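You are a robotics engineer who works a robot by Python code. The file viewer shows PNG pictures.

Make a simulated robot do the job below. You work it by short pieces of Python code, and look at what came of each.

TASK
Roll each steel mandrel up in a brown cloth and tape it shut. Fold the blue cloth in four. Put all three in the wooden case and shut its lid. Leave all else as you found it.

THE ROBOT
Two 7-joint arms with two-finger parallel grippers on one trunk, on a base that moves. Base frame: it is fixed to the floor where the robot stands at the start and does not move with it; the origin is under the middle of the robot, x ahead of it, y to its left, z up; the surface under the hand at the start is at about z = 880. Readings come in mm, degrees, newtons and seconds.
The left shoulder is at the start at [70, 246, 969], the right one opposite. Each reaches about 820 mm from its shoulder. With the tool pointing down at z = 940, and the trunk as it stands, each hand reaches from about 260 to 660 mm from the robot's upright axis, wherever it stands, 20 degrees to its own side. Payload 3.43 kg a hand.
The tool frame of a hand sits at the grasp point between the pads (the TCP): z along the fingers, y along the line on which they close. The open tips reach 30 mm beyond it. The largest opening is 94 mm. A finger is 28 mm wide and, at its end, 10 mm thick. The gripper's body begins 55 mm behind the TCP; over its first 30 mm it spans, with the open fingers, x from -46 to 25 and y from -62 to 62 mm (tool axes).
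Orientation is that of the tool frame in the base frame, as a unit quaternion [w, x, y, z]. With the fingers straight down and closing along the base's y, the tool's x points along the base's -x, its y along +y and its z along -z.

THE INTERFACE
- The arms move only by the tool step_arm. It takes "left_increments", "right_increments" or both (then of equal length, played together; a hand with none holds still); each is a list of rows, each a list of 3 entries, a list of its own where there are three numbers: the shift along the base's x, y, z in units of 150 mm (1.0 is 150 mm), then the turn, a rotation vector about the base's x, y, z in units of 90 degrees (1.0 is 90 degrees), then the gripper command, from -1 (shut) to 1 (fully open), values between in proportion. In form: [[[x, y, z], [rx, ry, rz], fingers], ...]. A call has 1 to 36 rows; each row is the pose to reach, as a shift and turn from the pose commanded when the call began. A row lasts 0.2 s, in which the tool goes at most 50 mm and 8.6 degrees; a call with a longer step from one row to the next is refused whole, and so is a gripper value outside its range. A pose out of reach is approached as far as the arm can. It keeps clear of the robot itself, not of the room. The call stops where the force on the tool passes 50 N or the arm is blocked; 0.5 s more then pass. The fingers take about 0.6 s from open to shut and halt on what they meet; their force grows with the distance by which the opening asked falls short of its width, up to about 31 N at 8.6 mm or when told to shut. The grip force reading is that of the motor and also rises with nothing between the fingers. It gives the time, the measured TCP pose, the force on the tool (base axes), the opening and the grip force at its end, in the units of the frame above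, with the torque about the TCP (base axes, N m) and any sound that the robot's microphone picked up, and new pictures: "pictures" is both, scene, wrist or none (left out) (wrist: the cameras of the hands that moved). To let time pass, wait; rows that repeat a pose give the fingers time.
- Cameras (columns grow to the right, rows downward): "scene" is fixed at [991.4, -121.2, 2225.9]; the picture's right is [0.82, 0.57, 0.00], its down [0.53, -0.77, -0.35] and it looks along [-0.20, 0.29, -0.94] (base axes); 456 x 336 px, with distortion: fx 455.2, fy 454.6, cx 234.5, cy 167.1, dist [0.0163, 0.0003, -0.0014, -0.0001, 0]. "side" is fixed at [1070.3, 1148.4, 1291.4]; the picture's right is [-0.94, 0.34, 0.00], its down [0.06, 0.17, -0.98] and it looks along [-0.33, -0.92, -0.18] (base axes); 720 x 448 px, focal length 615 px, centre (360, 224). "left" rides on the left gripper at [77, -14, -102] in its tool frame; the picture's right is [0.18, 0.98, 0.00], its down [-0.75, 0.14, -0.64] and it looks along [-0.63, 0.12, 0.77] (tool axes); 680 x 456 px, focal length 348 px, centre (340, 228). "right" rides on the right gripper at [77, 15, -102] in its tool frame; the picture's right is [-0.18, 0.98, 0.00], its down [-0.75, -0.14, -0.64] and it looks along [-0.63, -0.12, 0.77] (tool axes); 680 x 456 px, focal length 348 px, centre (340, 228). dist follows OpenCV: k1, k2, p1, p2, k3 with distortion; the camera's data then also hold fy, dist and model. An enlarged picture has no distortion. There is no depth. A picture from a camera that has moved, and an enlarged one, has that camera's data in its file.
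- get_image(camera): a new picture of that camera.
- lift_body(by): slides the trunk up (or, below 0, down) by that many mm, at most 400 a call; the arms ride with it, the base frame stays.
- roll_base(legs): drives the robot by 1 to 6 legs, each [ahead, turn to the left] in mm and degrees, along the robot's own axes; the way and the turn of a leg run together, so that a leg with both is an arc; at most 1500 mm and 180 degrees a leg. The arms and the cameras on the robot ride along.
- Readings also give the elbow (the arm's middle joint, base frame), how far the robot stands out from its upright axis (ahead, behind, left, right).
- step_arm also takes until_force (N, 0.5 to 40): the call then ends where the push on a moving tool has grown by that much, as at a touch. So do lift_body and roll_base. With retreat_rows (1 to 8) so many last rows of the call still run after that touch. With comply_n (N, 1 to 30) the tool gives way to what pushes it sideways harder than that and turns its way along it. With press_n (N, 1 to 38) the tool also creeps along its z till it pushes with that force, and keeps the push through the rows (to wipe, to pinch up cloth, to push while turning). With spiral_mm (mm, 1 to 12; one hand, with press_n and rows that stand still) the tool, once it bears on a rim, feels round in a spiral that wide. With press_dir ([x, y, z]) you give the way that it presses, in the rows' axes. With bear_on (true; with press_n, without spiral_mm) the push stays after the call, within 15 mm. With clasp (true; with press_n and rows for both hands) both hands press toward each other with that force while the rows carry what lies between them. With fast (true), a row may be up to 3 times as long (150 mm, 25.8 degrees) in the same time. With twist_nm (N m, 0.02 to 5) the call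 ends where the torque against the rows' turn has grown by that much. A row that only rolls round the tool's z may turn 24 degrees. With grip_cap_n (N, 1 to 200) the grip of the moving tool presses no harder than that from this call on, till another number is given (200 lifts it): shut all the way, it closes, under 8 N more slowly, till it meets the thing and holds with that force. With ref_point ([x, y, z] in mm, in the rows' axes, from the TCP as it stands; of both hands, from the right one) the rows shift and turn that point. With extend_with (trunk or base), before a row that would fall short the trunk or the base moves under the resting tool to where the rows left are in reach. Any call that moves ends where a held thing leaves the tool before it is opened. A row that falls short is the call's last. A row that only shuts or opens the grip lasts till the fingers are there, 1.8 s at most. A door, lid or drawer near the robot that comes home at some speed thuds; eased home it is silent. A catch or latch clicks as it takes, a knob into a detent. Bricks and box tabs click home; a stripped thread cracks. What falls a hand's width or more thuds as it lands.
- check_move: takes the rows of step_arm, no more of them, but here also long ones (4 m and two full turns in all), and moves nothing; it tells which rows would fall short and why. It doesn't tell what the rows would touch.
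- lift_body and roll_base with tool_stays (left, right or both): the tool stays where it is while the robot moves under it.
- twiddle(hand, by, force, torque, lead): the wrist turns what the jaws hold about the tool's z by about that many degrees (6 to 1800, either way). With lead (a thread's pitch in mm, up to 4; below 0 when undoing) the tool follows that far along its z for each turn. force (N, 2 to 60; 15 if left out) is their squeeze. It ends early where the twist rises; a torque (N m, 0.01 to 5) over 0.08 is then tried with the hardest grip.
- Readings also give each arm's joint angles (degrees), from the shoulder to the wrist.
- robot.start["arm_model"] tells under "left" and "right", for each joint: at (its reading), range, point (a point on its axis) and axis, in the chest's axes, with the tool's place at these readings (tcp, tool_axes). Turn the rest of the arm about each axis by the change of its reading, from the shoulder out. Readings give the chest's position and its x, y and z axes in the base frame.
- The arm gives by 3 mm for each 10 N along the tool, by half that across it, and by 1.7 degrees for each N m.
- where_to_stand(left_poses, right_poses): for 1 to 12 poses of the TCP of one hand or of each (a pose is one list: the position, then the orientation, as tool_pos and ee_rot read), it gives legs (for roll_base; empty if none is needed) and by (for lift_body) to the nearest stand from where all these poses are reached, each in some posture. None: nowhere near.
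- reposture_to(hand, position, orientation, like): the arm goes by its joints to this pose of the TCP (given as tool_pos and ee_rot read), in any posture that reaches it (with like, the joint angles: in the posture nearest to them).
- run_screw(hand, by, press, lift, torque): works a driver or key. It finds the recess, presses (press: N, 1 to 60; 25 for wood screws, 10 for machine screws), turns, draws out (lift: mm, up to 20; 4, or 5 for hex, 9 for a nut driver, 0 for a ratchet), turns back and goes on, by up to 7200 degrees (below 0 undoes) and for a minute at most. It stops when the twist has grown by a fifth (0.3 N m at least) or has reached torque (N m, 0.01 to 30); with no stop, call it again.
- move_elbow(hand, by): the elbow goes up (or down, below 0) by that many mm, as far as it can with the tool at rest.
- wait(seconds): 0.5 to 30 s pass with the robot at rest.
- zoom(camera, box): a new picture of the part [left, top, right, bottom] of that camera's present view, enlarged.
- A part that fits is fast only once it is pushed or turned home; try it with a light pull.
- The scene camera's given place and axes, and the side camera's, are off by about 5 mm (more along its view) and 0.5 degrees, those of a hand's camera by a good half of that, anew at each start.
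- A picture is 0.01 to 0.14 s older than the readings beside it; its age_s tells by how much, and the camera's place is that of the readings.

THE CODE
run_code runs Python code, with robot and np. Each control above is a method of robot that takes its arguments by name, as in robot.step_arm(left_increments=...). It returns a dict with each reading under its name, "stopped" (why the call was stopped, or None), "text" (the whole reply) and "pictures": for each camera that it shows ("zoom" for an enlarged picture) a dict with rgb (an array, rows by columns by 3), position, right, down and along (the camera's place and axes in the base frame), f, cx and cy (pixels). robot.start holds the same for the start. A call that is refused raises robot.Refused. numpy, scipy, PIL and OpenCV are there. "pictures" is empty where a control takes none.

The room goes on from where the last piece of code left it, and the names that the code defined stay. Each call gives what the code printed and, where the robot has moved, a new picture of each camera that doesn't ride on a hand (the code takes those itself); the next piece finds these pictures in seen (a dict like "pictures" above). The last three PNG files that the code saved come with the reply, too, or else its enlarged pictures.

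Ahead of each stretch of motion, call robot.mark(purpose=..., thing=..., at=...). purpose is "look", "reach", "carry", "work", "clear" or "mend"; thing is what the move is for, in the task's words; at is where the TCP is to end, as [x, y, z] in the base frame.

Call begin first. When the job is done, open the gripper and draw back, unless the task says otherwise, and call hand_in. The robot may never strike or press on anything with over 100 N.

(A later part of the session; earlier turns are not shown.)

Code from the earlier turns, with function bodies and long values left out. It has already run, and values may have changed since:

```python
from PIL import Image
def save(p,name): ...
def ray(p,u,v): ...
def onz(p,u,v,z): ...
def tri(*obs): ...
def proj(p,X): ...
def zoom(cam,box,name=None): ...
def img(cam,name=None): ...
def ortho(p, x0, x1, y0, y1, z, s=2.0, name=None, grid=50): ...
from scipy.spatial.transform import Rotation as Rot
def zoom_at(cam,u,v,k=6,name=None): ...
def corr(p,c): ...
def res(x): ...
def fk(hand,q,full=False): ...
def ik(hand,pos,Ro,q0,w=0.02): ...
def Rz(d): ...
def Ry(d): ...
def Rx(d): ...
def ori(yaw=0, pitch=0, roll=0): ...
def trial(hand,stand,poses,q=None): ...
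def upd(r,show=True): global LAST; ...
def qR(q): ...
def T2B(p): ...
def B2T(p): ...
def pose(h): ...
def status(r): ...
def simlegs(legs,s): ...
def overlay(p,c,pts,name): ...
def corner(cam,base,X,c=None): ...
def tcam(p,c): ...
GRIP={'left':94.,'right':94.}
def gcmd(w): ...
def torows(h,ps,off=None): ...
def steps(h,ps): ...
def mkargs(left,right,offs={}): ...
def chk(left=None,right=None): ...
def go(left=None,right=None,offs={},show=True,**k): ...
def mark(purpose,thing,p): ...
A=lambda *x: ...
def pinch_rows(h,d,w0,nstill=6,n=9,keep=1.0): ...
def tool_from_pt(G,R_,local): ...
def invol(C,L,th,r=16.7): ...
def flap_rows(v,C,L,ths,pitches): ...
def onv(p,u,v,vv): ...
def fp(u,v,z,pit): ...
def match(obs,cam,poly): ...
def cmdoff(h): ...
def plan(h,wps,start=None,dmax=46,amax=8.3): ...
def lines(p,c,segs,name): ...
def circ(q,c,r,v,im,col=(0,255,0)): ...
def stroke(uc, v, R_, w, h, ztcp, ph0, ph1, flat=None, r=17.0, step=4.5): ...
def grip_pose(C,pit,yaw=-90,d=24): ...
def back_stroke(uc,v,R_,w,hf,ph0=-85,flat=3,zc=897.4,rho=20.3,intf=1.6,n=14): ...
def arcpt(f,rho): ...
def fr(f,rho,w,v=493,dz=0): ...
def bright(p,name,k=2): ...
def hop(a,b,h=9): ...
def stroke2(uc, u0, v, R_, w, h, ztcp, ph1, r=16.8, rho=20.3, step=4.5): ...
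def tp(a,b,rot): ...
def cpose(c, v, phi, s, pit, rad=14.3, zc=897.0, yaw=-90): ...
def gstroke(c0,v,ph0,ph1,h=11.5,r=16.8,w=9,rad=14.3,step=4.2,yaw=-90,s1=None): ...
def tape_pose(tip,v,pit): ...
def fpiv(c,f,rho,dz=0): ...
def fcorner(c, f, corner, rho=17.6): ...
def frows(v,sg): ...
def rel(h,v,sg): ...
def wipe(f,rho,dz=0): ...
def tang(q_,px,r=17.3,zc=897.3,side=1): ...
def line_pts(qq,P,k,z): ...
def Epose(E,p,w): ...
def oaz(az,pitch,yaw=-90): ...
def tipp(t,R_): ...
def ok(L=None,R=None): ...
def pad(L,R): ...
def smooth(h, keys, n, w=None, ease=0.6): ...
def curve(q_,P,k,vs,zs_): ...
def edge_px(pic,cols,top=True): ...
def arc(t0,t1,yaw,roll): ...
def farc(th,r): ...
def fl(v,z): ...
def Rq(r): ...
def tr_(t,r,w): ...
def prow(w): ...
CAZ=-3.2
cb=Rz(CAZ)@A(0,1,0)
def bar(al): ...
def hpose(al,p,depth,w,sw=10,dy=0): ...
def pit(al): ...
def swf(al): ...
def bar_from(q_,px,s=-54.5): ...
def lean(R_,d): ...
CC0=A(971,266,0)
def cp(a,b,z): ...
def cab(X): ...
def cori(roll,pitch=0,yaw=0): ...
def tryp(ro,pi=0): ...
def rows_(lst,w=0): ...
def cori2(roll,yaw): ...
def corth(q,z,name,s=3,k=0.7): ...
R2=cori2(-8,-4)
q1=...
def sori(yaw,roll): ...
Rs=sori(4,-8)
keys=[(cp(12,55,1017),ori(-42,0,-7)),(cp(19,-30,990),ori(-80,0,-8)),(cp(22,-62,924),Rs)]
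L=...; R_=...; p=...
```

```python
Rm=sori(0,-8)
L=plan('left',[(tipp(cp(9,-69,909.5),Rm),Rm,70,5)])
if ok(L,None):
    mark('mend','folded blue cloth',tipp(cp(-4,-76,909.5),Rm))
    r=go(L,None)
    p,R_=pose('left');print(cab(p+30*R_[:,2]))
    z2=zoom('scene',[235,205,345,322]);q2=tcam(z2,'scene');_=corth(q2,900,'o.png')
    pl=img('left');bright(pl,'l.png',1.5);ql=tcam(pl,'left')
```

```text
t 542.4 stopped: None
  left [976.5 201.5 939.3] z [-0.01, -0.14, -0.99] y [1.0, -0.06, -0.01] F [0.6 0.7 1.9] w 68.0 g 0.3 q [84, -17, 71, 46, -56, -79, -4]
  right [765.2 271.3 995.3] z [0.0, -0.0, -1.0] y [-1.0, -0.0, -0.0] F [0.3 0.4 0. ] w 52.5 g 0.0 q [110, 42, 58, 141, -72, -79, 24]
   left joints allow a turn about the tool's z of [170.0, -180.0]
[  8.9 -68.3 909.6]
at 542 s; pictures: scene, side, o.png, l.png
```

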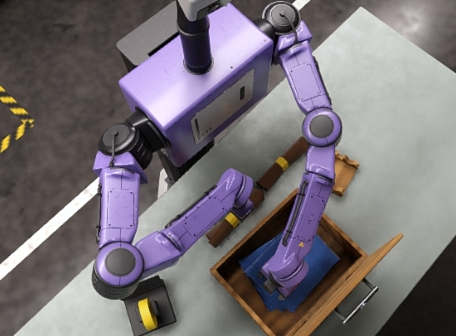

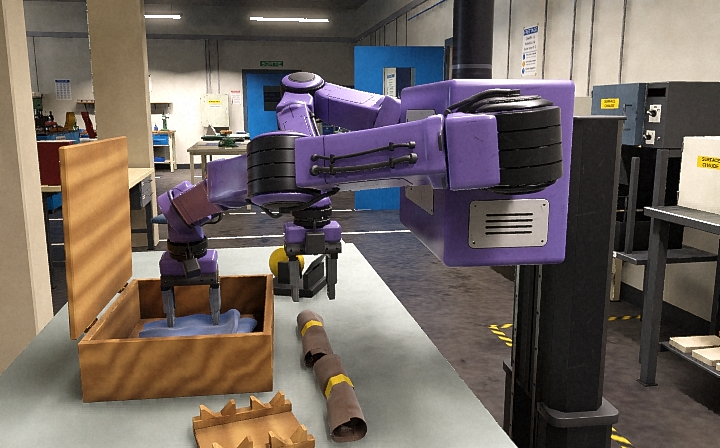

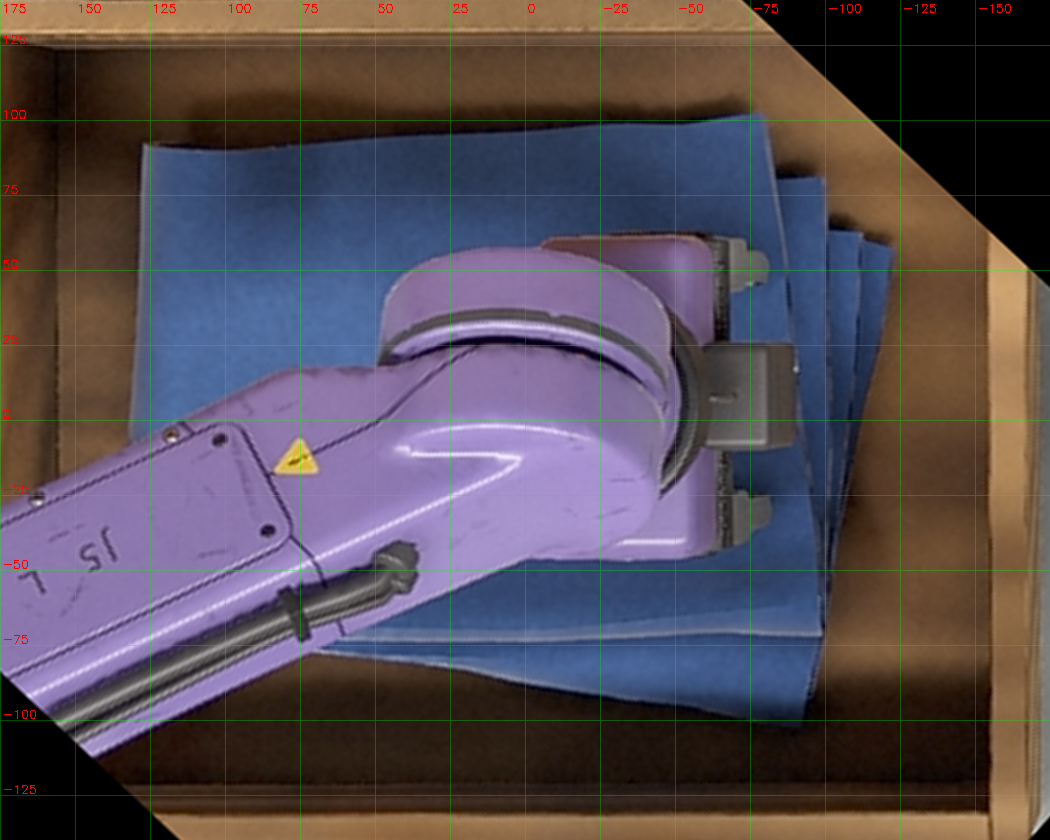

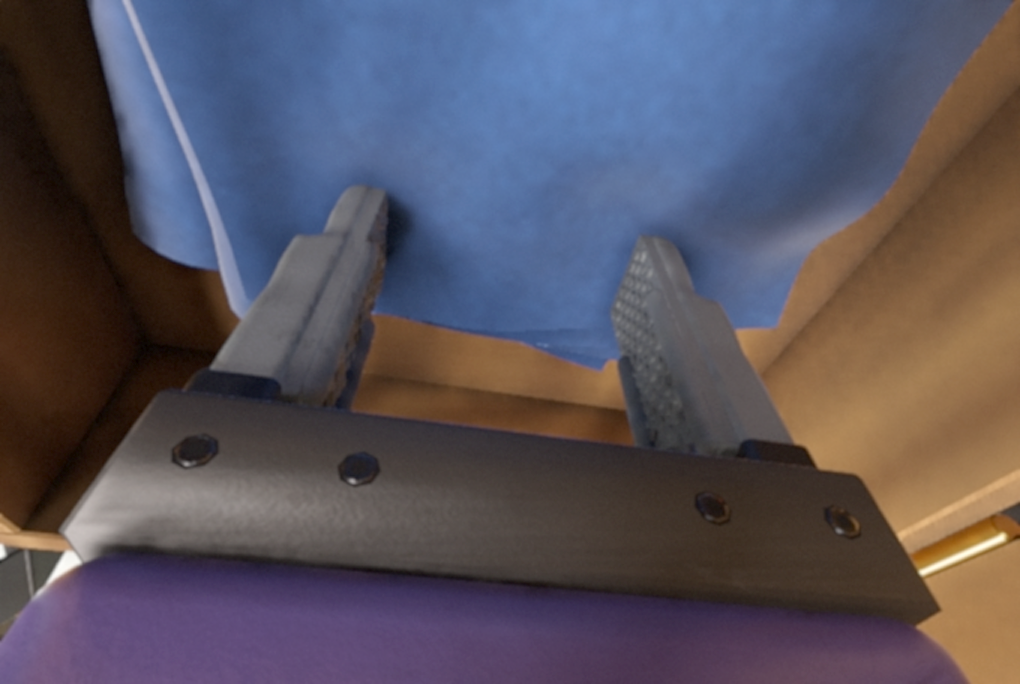

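```python
keys=[(cp(9,-64,945),sori(0,-8)),(cp(5,-10,1005),sori(0,-7)),((940,370,1030),ori(-92,0,-4)),((840,462,1020),ori(-91,0,-1)),((765,489,990),ori(-90)),((749,491,962),ori(-90))]
L=smooth('left',keys,19,ease=0.7)
L=[(x[0],x[1],68 if i<5 else max(54,68-3*(i-4))) for i,x in enumerate(L)]
if ok(L,None):
    mark('reach','second rolled mandrel',L[-1][0])
    r=go(L,None)
    z1=zoom('side',[150,280,270,350]);bright(z1,'z1.png',1.5);q1=tcam(z1,'side')
    z2=zoom('scene',[225,205,345,322]);q2=tcam(z2,'scene');_=corth(q2,912,'o.png')
    pl=img('left');ql=tcam(pl,'left');_=ortho(ql,660,860,370,640,905,3,'l.png',grid=20)
```

```text
left hand would fall short: row 17, 18, 19 (row 17: joint 4 at its end (1 is at the shoulder); short by 7.0 mm and 0.0 degrees; the last pose is in reach with the trunk moved by -200.0 mm; with extend_with the robot looks for a place from which the rows are in reach)
at 542 s; pictures: scene, side
```

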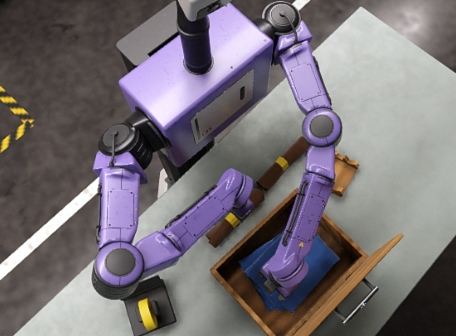

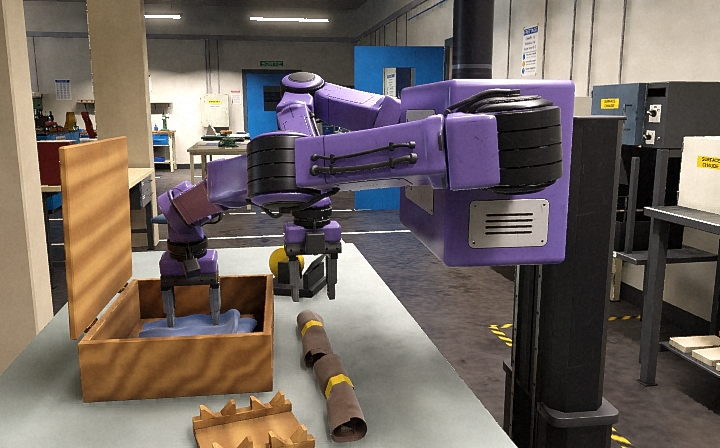

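```python
RB=ori(-90,-7)
CB=A(749,491,897)
keys=[(cp(9,-64,945),sori(0,-8)),(cp(5,-10,1005),sori(0,-7)),((940,370,1030),ori(-92,-1,-4)),((845,462,1020),ori(-91,-5,-1)),((775,489,990),RB),(CB-RB[:,2]*62,RB)]
L=smooth('left',keys,19,ease=0.7)
L=[(x[0],x[1],68 if i<5 else max(54,68-3*(i-4))) for i,x in enumerate(L)]
if ok(L,None):
    mark('reach','second rolled mandrel',L[-1][0])
    r=go(L,None)
    z1=zoom('side',[150,280,270,350]);bright(z1,'z1.png',1.5);q1=tcam(z1,'side')
    z2=zoom('scene',[225,205,345,322]);q2=tcam(z2,'scene');_=corth(q2,912,'o.png')
    pl=img('left');ql=tcam(pl,'left');_=ortho(ql,660,860,370,640,905,3,'l.png',grid=20)
```

```text
t 546.8 stopped: None
  left [760.6 490.6 987.4] z [-0.12, 0.0, -0.99] y [0.99, 0.0, -0.12] F [-0.5 -0.1 -0.2] w 52.8 g 0.1 q [106, 41, 59, 140, -67, -79, 31]
  right [765.5 271.1 995.3] z [0.0, -0.0, -1.0] y [-1.0, -0.0, -0.0] F [0.  0.  0.1] w 52.5 g 0.1 q [111, 42, 58, 141, -72, -79, 24]
   left joints allow a turn about the tool's z of [210.0, -240.0]
at 547 s; pictures: scene, side, z1.png, o.png, l.png
```

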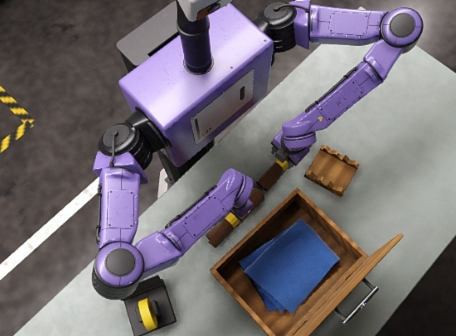

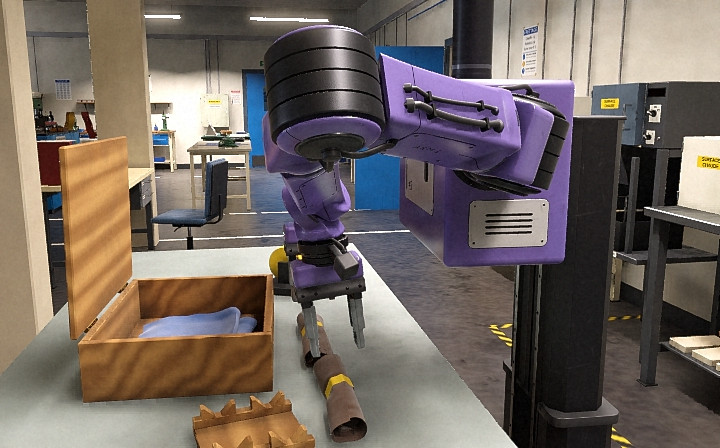

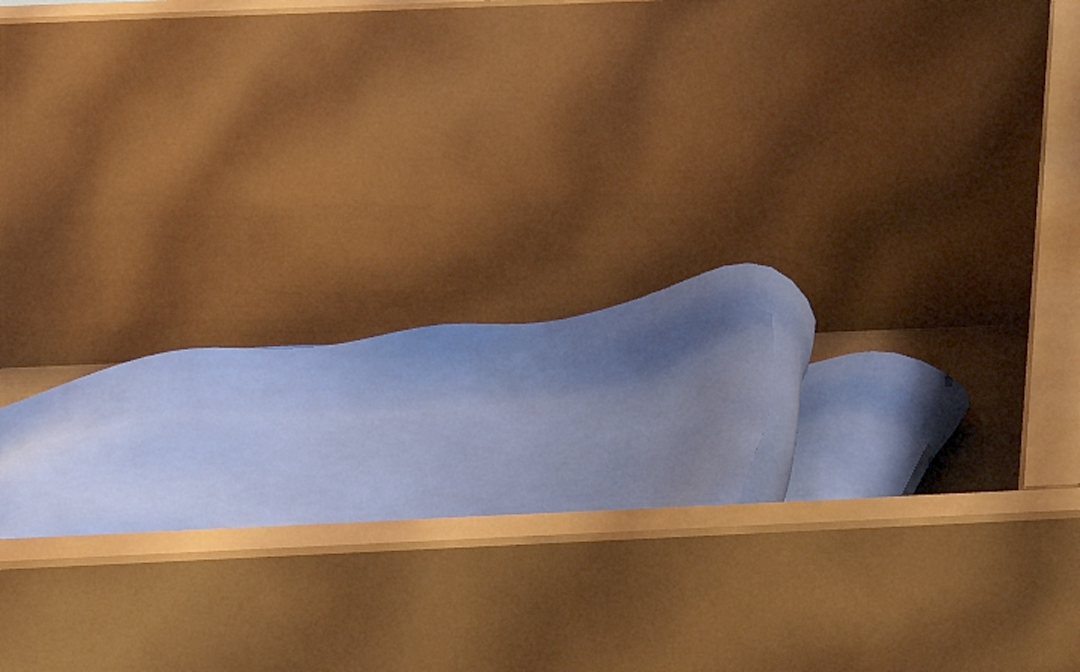

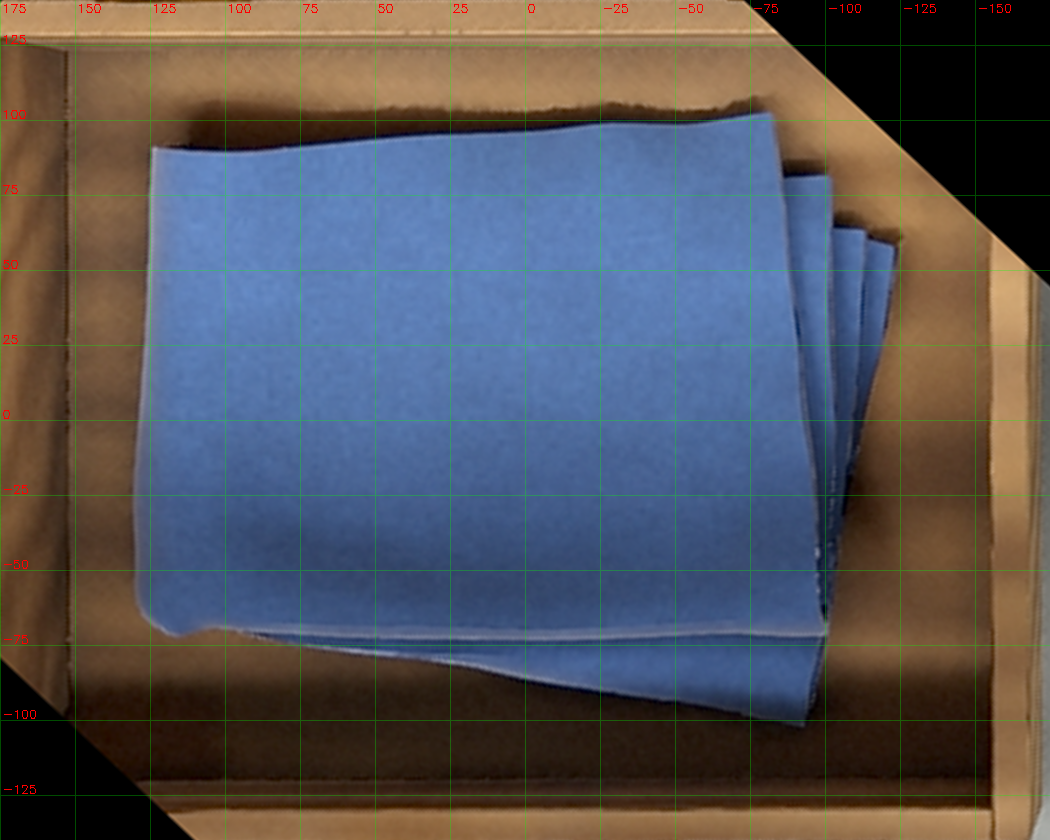

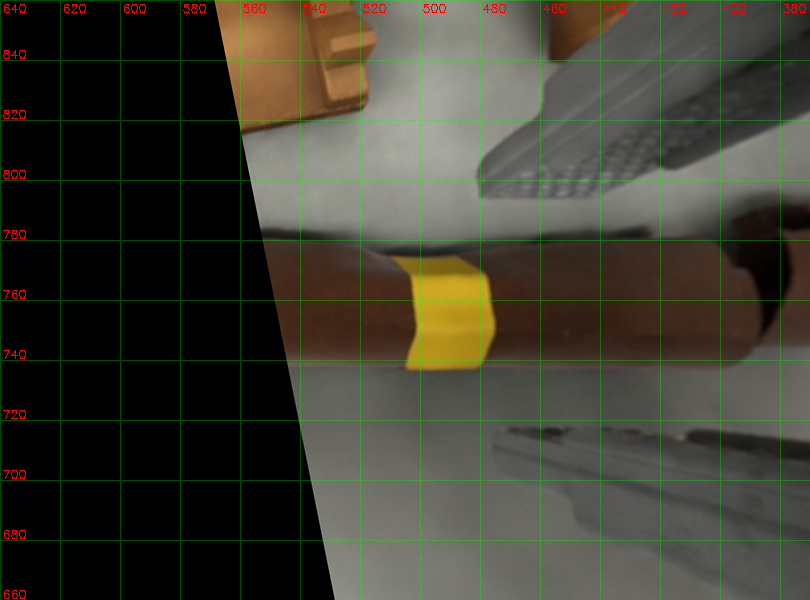

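```python
def onb(q,x,y,b):
    o,d=ray(q,x,y);t=(b-(o-CC0)@cb)/(d@cb);return cab(o+d*t)
for nm,x,y,b in[('top',748,263,-99),('side',815,322,-100),('junction',808,366,-98),('lowtop',880,351,-96),('lowside',969,403,-93),('flat',530,323,-96),('mid',640,297,-98),('flat2',300,346,-93),('floorwall',900,330,-158.5),('rimfar',600,3,-158.5)]:
    print(nm,onb(q1,x/1.5,y/1.5,b))
```

```text
top [-59.1 -99.  928.4]
side [ -72.3 -100.   914.5]
junction [-70.7 -98.  905.6]
lowtop [-85.8 -96.  908.9]
lowside [-104.1  -93.   897.7]
flat [-14.3 -96.  918.3]
mid [-36.7 -98.  922.3]
flat2 [ 32.  -93.  916.4]
floorwall [ -86.5 -158.5  892.3]
rimfar [ -24.6 -158.5  969.6]
at 547 s; pictures: none, as the robot has not moved
```

```python
def rori(yaw=0,pitch=0,roll=0): return Rz(CAZ+yaw)@ori(90,pitch,roll)
Rp=rori(1)
keys=[((790,258,995),ori(90)),((850,222,1005),ori(89)),(cp(-62,-77,975),Rp),(cp(-57,-79,935),Rp),(cp(-57,-79,914),Rp)]
Rr=smooth('right',keys,16,w=41,ease=0.8)
Rr=[(x[0],x[1],max(41,52-3*i)) for i,x in enumerate(Rr)]
Rc=plan('right',[(tipp(cp(-69,-79,914),Rp),Rp,12,6),(tipp(cp(-71,-79,914),Rp),Rp,0,2)],start=Rr[-1])
print([x[2] for x in Rc])
if ok(None,Rr+Rc):
    mark('mend','folded blue cloth',Rr[-1][0])
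    r=go(None,Rr)
    z1=zoom('side',[170,270,280,345]);bright(z1,'z1.png',1.5);q1=tcam(z1,'side')
    pr=img('right');bright(pr,'r.png',1.5);qr=tcam(pr,'right')
```

```text
[np.float64(39.609032008509814), np.float64(35.904457982786965), np.float64(30.588772845953006), np.float64(24.364471521129488), np.float64(17.934048931437967), np.float64(12.0), np.float64(4.637075718015666), np.float64(0.0)]
t 550.4 stopped: None
  left [760.7 490.8 987.4] z [-0.12, 0.0, -0.99] y [0.99, 0.0, -0.12] F [-0.6  0.1 -0.5] w 52.8 g 0.1 q [106, 41, 60, 140, -67, -80, 31]
  right [909.9 190.4 943.8] z [-0.0, 0.0, -1.0] y [-1.0, 0.04, 0.0] F [-0.1  0.5  1.4] w 40.3 g 0.2 q [101, 48, 57, 114, -71, -76, -6]
   right joints allow a turn about the tool's z of [270.0, -170.0]
at 550 s; pictures: scene, side, z1.png, r.png
```

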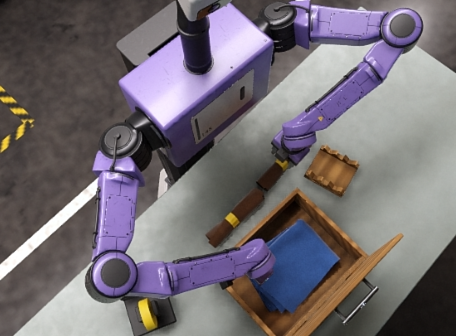

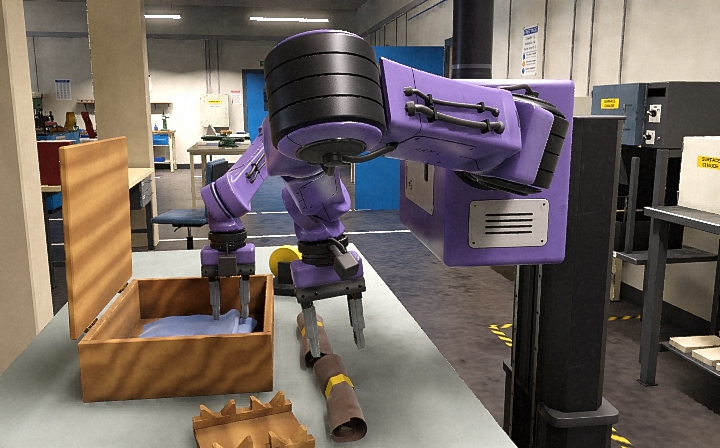

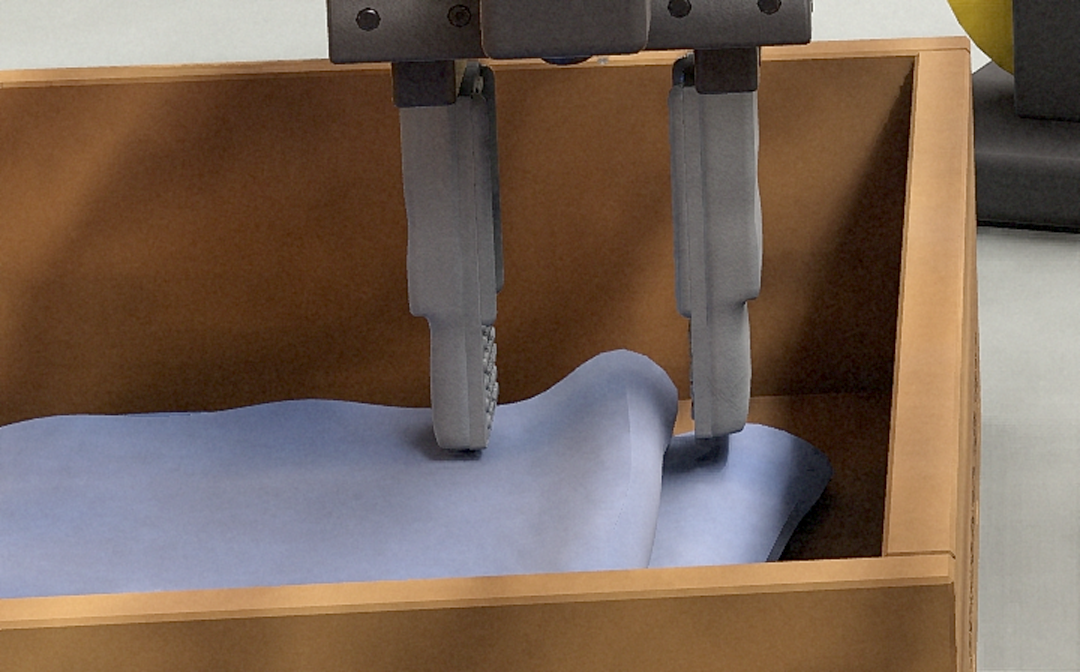

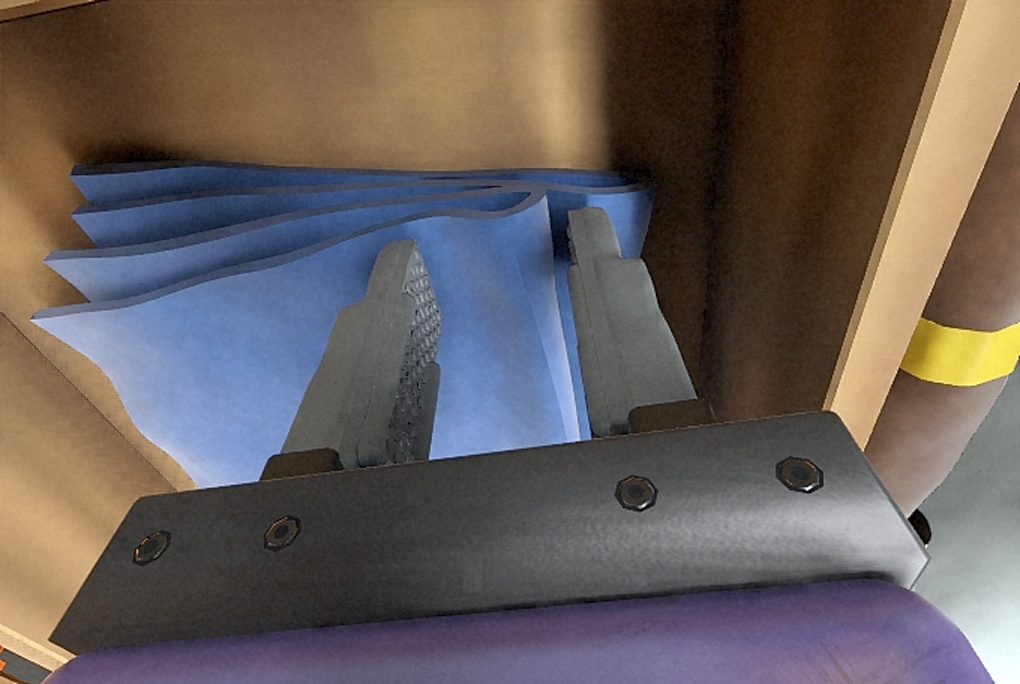

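```python
Rc=plan('right',[(tipp(cp(-47,-79,914.5),Rp),Rp,12,5),(tipp(cp(-45,-79,914.5),Rp),Rp,0,2),(tipp(cp(-45,-79,914.5),Rp),Rp,0,1),(tipp(cp(-47,-79,938),Rp),Rp,0,3)])
if ok(None,Rc):
    mark('mend','folded blue cloth',Rc[-1][0])
    r=go(None,Rc)
    z1=zoom('side',[170,270,280,345]);bright(z1,'z1.png',1.5);q1=tcam(z1,'side')
    pr=img('right');bright(pr,'r.png',1.5);qr=tcam(pr,'right')
    z2=zoom('scene',[225,205,345,322]);q2=tcam(z2,'scene');_=corth(q2,905,'o.png')
```

```text
t 558.1 stopped: None
  left [760.6 490.8 987.4] z [-0.12, 0.0, -0.99] y [0.99, 0.0, -0.12] F [-0.6  0.1 -0.2] w 52.8 g 0.0 q [106, 41, 60, 140, -67, -80, 31]
  right [919.3 189.6 968.4] z [-0.0, 0.0, -1.0] y [-1.0, 0.03, 0.0] F [-0.1  0.4 -0.6] w 5.3 g 7.0 q [104, 48, 58, 113, -67, -78, -8]
   right joints allow a turn about the tool's z of [260.0, -170.0]
at 558 s; pictures: scene, side, z1.png, r.png, o.png
```

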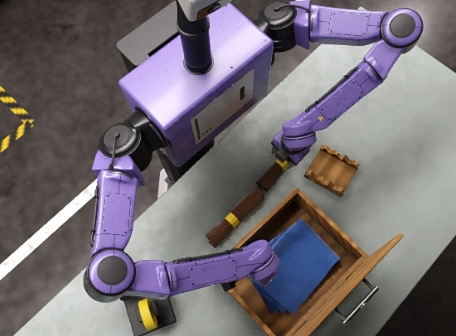

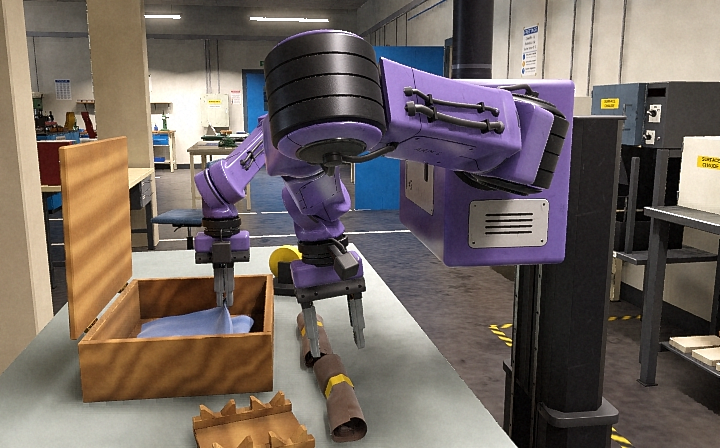

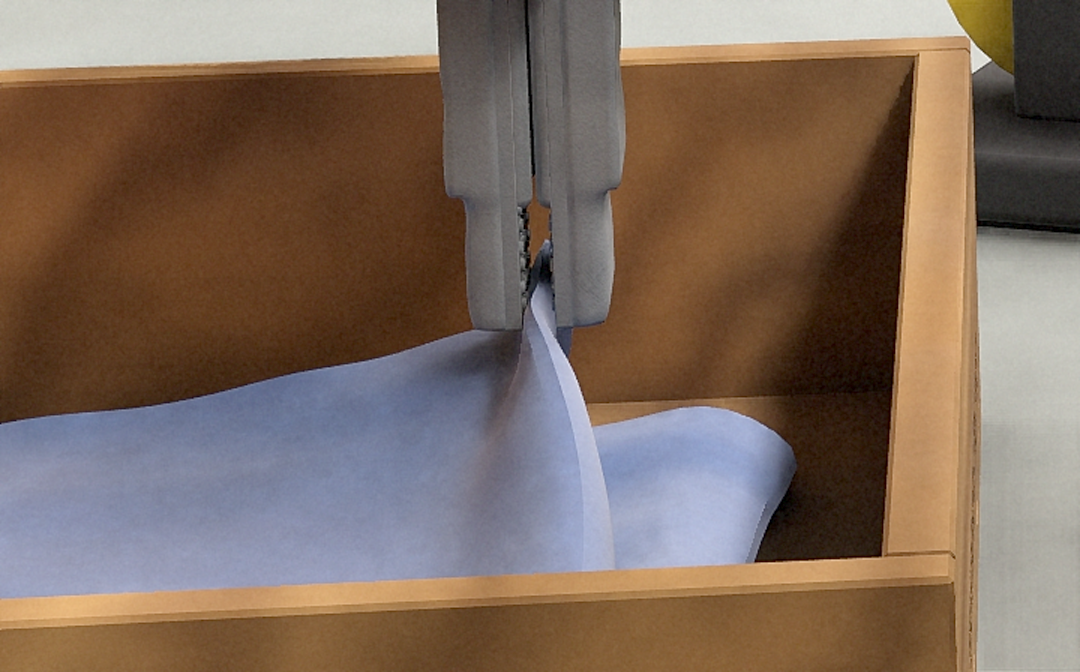

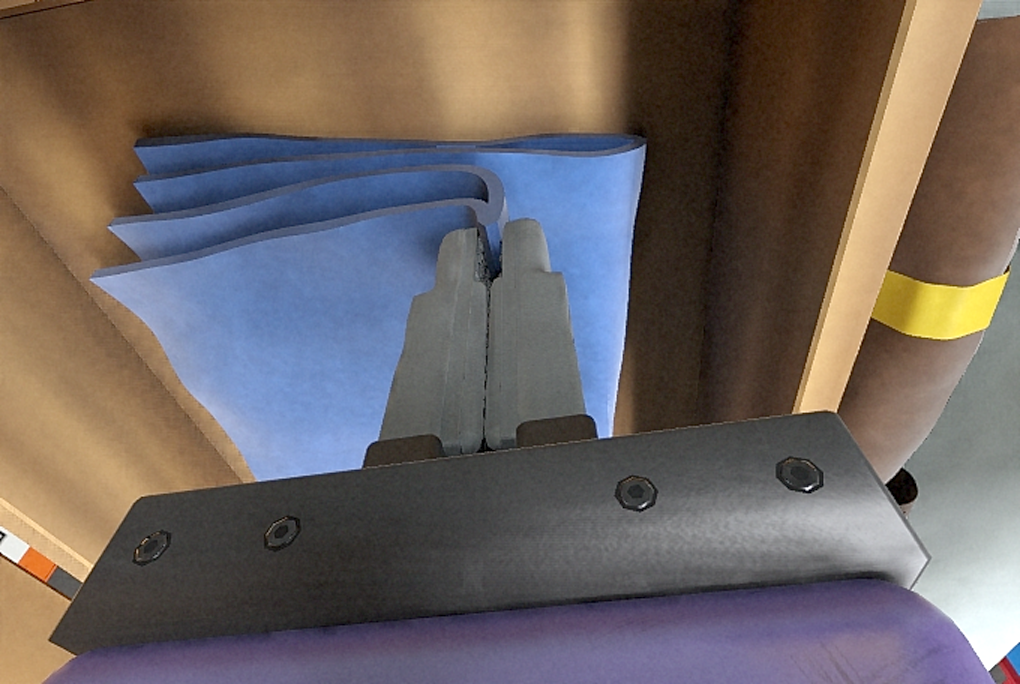

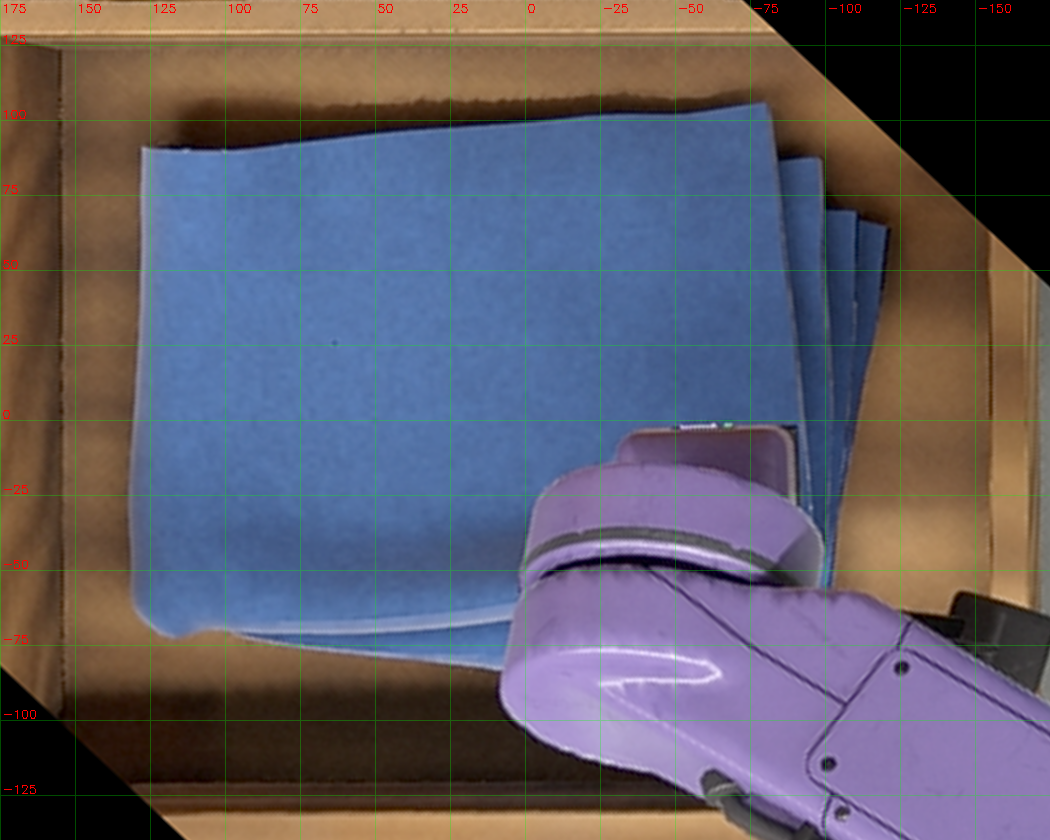

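```python
Rq=rori(-4,-8)
Rc=plan('right',[(tipp(cp(-48,-79,958),rori(0,-4)),rori(0,-4),0,3),(tipp(cp(-64,-81,966),Rq),Rq,0,4)])
if ok(None,Rc):
    mark('mend','folded blue cloth',Rc[-1][0])
    r=go(None,Rc)
    z1=zoom('side',[130,260,280,345]);bright(z1,'z1.png',1.5);q1=tcam(z1,'side')
    pr=img('right');bright(pr,'r.png',1.5);qr=tcam(pr,'right')
    z2=zoom('scene',[225,205,345,322]);q2=tcam(z2,'scene');_=corth(q2,905,'o.png')
```

```text
t 560.0 stopped: None
  left [760.7 490.7 987.4] z [-0.12, 0.0, -0.99] y [0.99, 0.0, -0.12] F [-0.7  0.1 -0.6] w 52.8 g 0.1 q [106, 41, 60, 140, -67, -80, 31]
  right [906.7 188.2 995.5] z [-0.14, 0.01, -0.99] y [-0.98, 0.13, 0.14] F [ 0.9  0.9 -0.5] w 5.0 g 6.5 q [107, 47, 59, 111, -53, -87, -4]
   right joints allow a turn about the tool's z of [250.0, -180.0]
at 560 s; pictures: scene, side, z1.png, r.png, o.png
```

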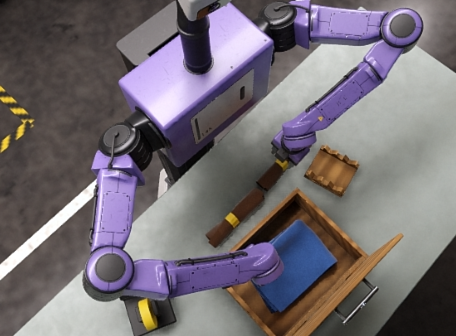

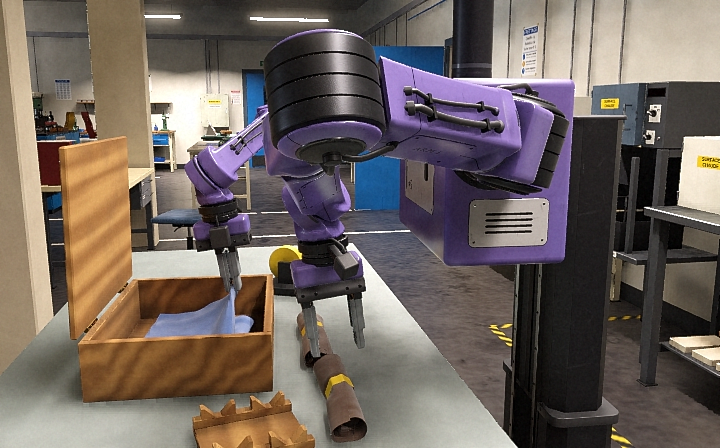

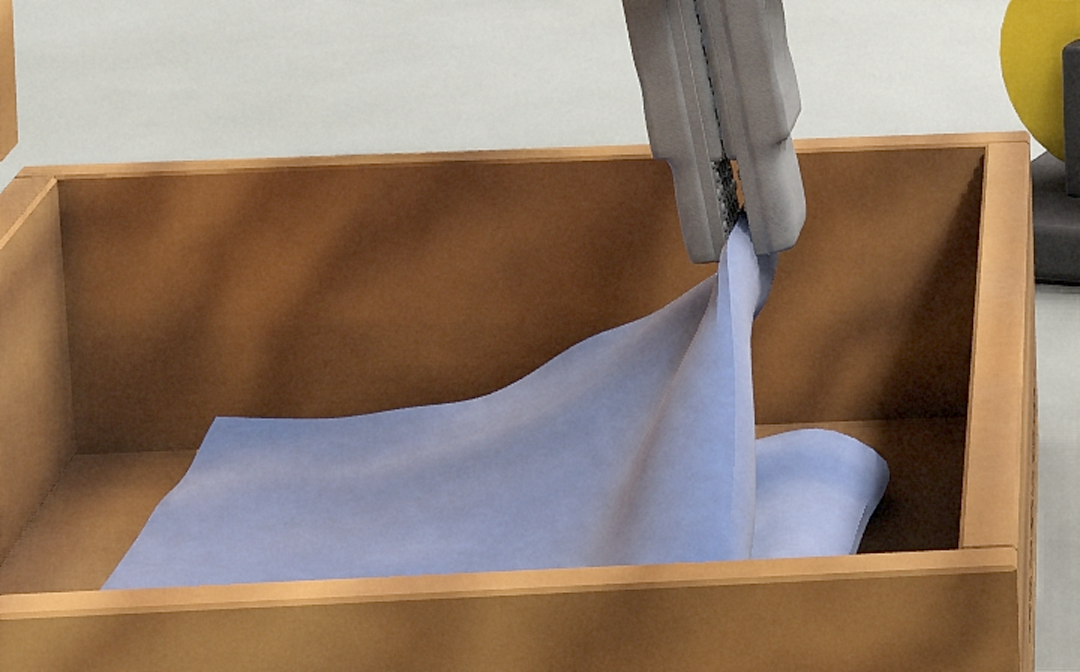

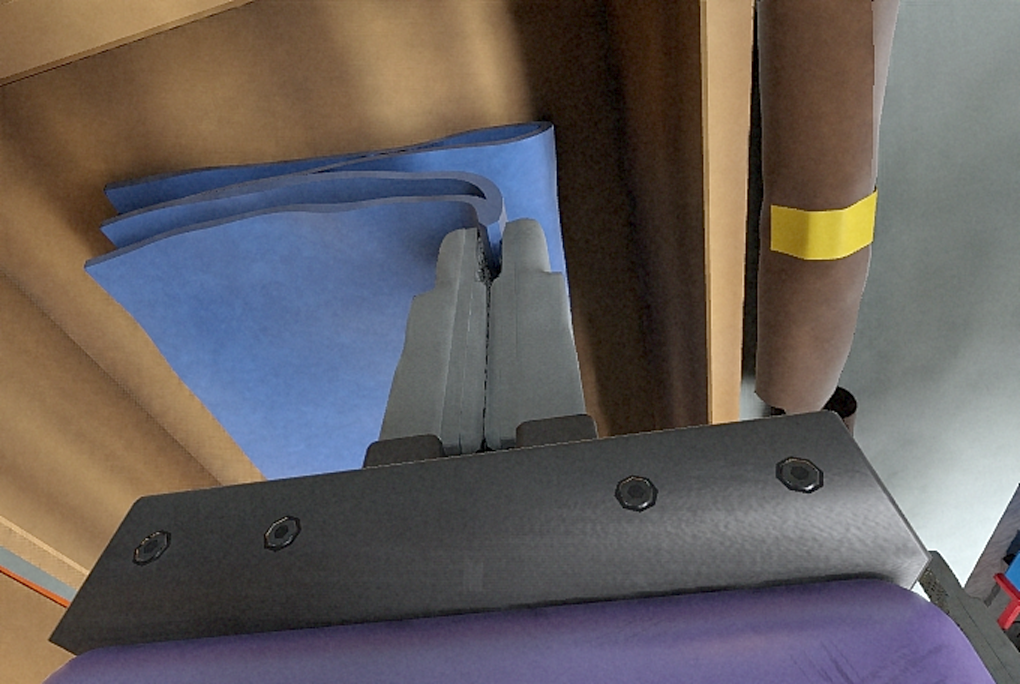

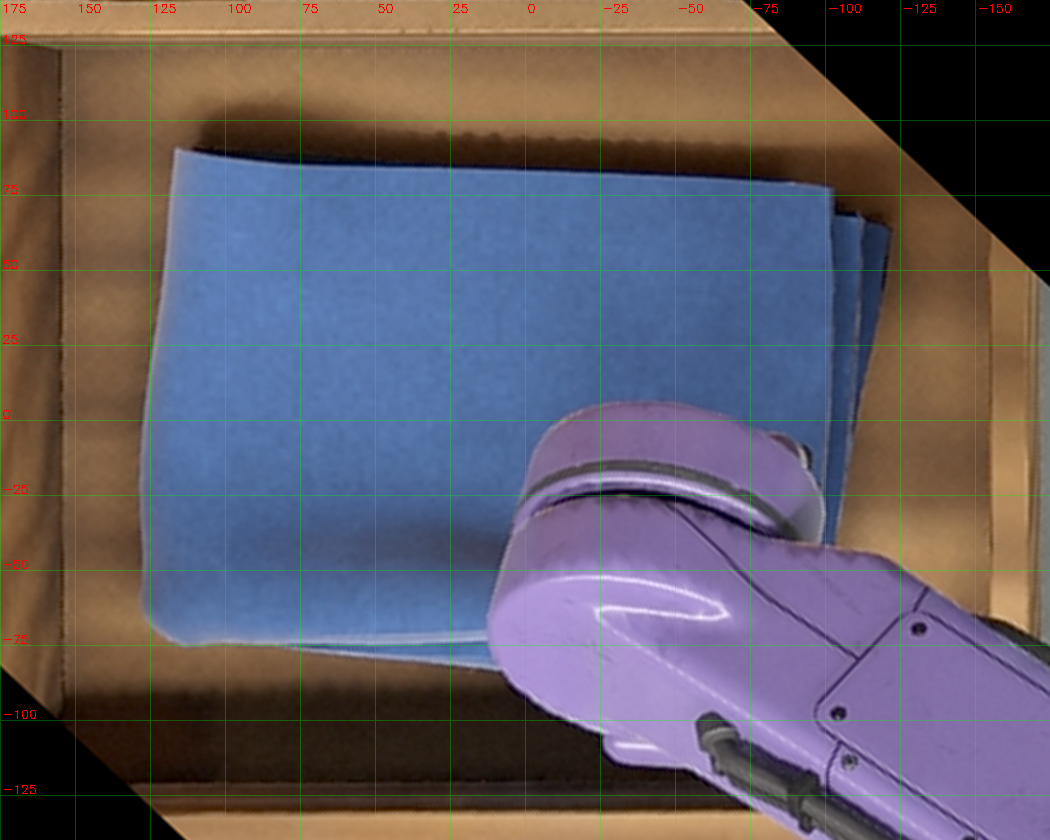

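```python
Rz0=rori(-5,0);RA=ori(89,0);CA=A(766.5,269,897);CB=A(757,492,897)
R1=plan('right',[(tipp(cp(-74,-81,921),Rz0),Rz0,0,6),(tipp(cp(-81,-80.3,921),Rz0),Rz0,20,2),(tipp(cp(-82,-80,926),Rz0),Rz0,21,1)])
if ok(None,R1):
    mark('mend','folded blue cloth',R1[5][0])
    r=go(None,R1)
    keys=[(cp(-82,-79,965),rori(-4)),(cp(-100,-66,1000),rori(-2)),((815,240,1003),ori(88)),((772,266,965),RA),(CA+A(0,0,25),RA),(CA-A(0,0,7),RA)]
    R2=smooth('right',keys,19,ease=0.8);R2=[(x[0],x[1],21 if i<4 else min(55,21+5*(i-3))) for i,x in enumerate(R2)]
    gB=grip_pose(CB,-7,-90,d=23)
    pl_,Rl_=pose('left')
    L=[(pl_,Rl_,GRIP['left'])]*9+plan('left',[(gB[0]-RB[:,2]*30,RB,55,5),(gB[0],RB,55,5)])
    L,R2=pad(L,R2)
    if ok(L,R2):
        mark('reach','the two rolled mandrels',R2[-1][0])
        r=go(L,R2)
        z2=zoom('scene',[225,205,345,322]);q2=tcam(z2,'scene');_=corth(q2,905,'o.png')
        pr=img('right');pl=img('left')
        Image.fromarray(np.hstack([pl['rgb'],pr['rgb']])).save('lr.png')
        z1=zoom('side',[90,260,400,448]);bright(z1,'z1.png',1.5);q1=tcam(z1,'side')
```

```text
t 562.5 stopped: None
  left [760.6 490.8 987.5] z [-0.12, 0.0, -0.99] y [0.99, 0.0, -0.12] F [-0.7  0.2 -0.4] w 52.8 g 0.0 q [106, 41, 60, 140, -67, -80, 31]
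  right [884.9 190.6 955.9] z [0.0, 0.01, -1.0] y [-0.99, 0.14, -0.0] F [0.1 0.2 0. ] w 20.1 g 0.0 q [105, 50, 55, 120, -72, -77, 3]
   right joints allow a turn about the tool's z of [260.0, -180.0]
t 566.9 stopped: None
  left [759.6 491.8 919.8] z [-0.12, 0.0, -0.99] y [0.99, 0.0, -0.12] F [-0.6  0.4 -0.9] w 52.8 g 0.2 q [96, 38, 55, 134, -81, -74, 31]
  right [766.5 269.5 919.9] z [0.0, -0.0, -1.0] y [-1.0, 0.01, -0.0] F [ 0.2  0.1 -0.3] w 55.1 g 0.1 q [100, 38, 51, 136, -89, -73, 27]
   left joints allow a turn about the tool's z of [200.0, -140.0]
   right joints allow a turn about the tool's z of [140.0, -190.0]
at 567 s; pictures: scene, side, o.png, lr.png, z1.png
```

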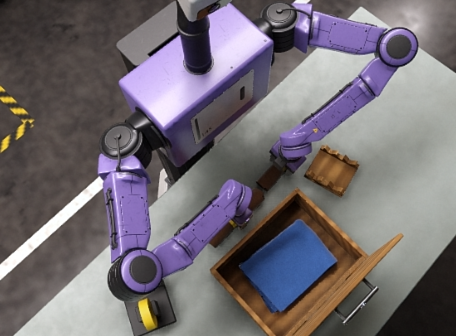

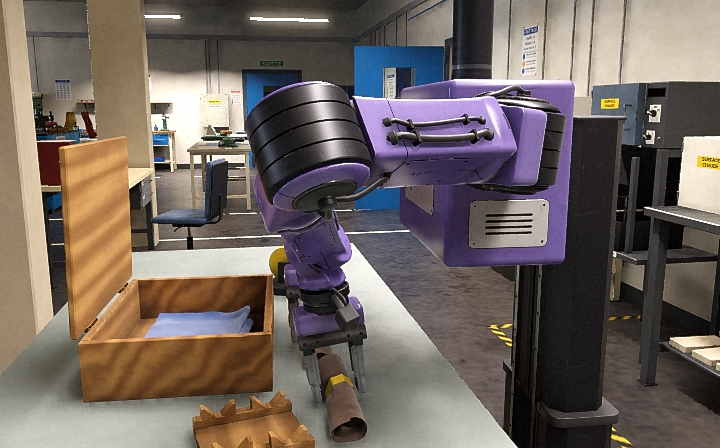

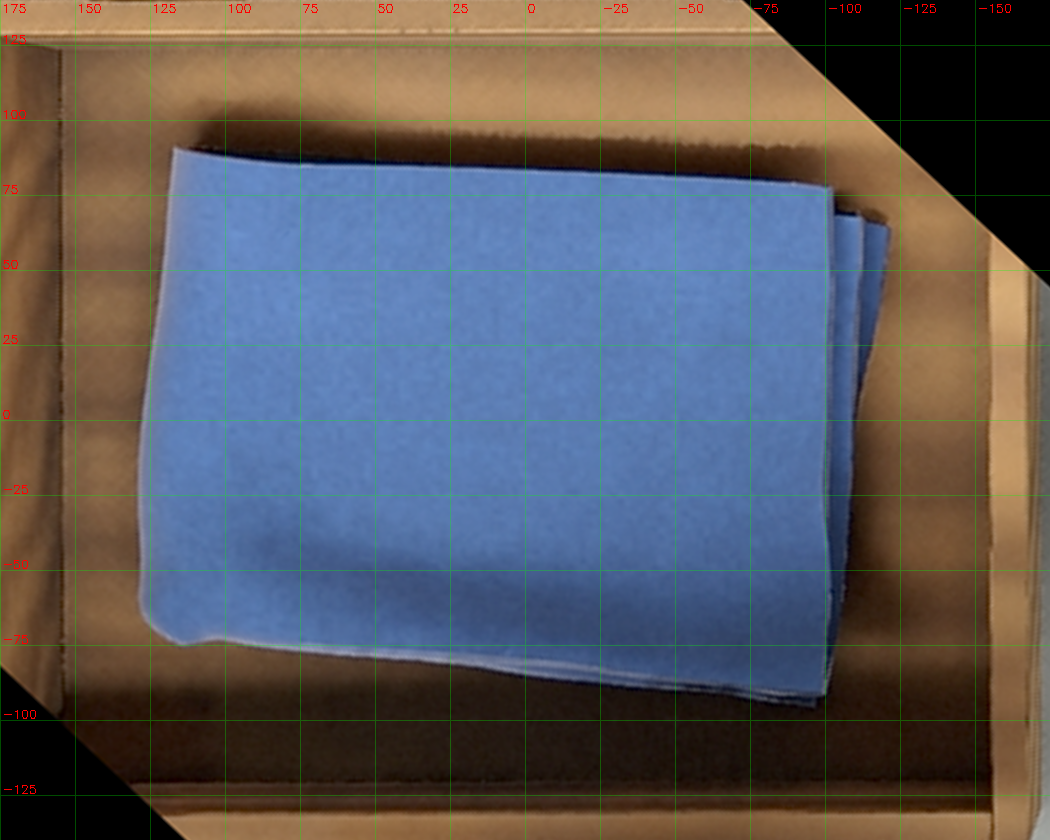

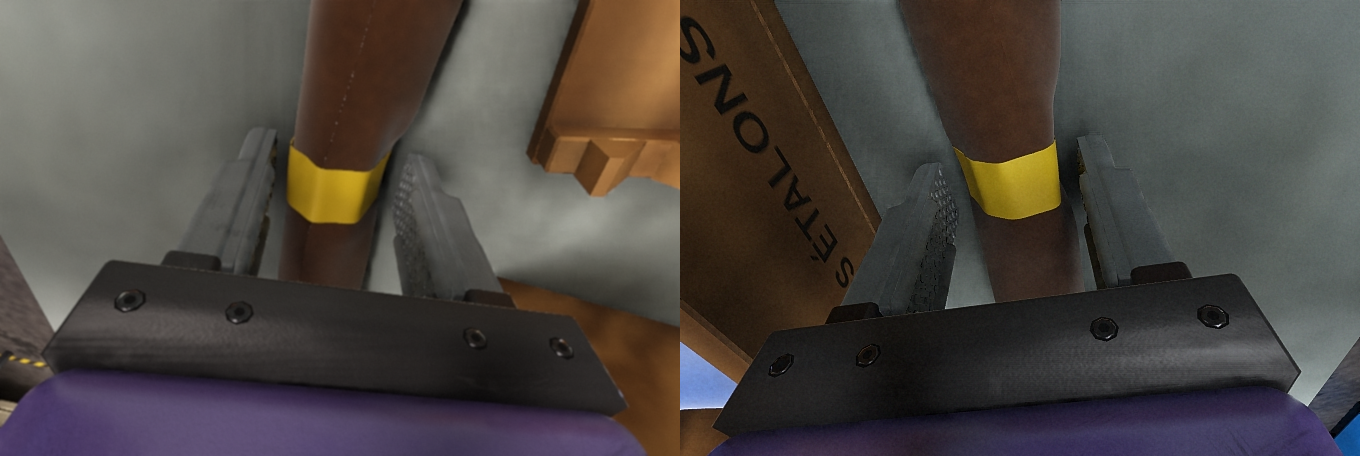

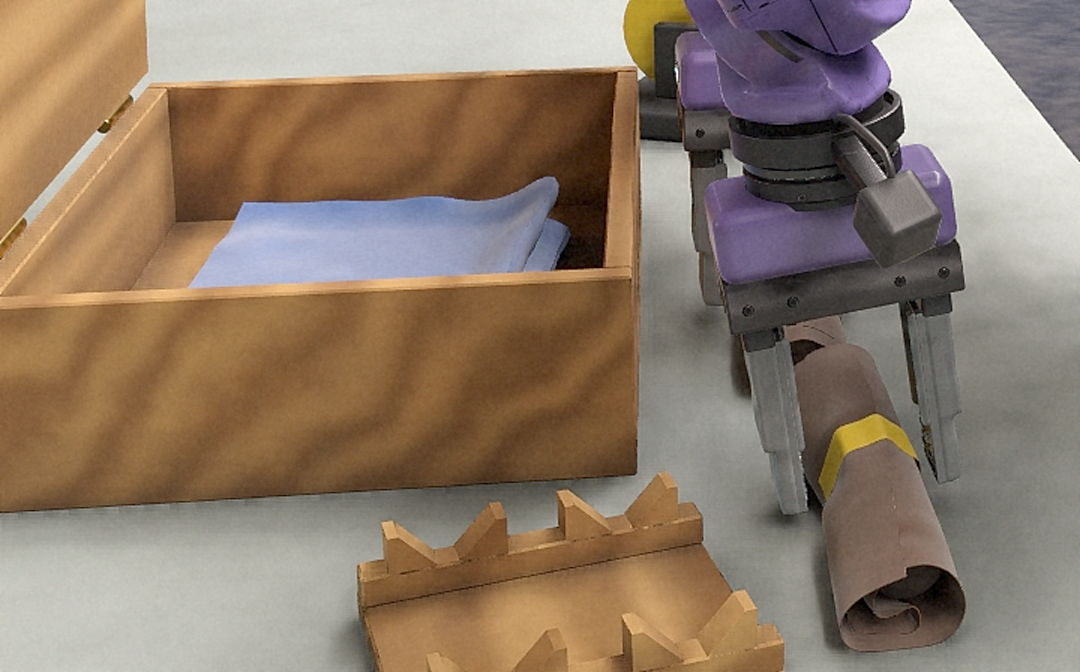

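```python
pl_,Rl_=pose('left');pr_,Rr_=pose('right')
L=plan('left',[(pl_,Rl_,0,1),(pl_,Rl_,0,1),(pl_+A(4,0,45),Rl_,0,5)])
R=plan('right',[(pr_,Rr_,0,1),(pr_,Rr_,0,1)])
L,R=pad(L,R)
if ok(L,R):
    mark('carry','second rolled mandrel',cp(38,5,948))
    r=go(L,R)
    print({k:v for k,v in r.items() if 'torque' in k})
    pl=img('left');bright(pl,'l.png',1.5)
    z1=zoom('side',[230,260,430,448]);bright(z1,'z1.png',1.2);q1=tcam(z1,'side')
```

```text
t 569.0 stopped: None
  left [763.5 492.4 965.5] z [-0.12, -0.0, -0.99] y [0.99, 0.0, -0.12] F [ -0.5   0.1 -10.1] w 34.0 g 30.7 q [103, 40, 58, 138, -72, -78, 30]
  right [766.5 269.6 919.9] z [0.0, -0.0, -1.0] y [-1.0, 0.01, -0.0] F [-1.3 -0.3  0.9] w 34.0 g 30.9 q [100, 38, 51, 136, -88, -73, 26]
   left joints allow a turn about the tool's z of [210.0, -230.0]
   right joints allow a turn about the tool's z of [140.0, -190.0]
{'left_ft_torque': [-0.1, -0.11, -0.01], 'right_ft_torque': [0.0, 0.1, 0.01]}
at 570 s; pictures: scene, side, l.png, z1.png
```

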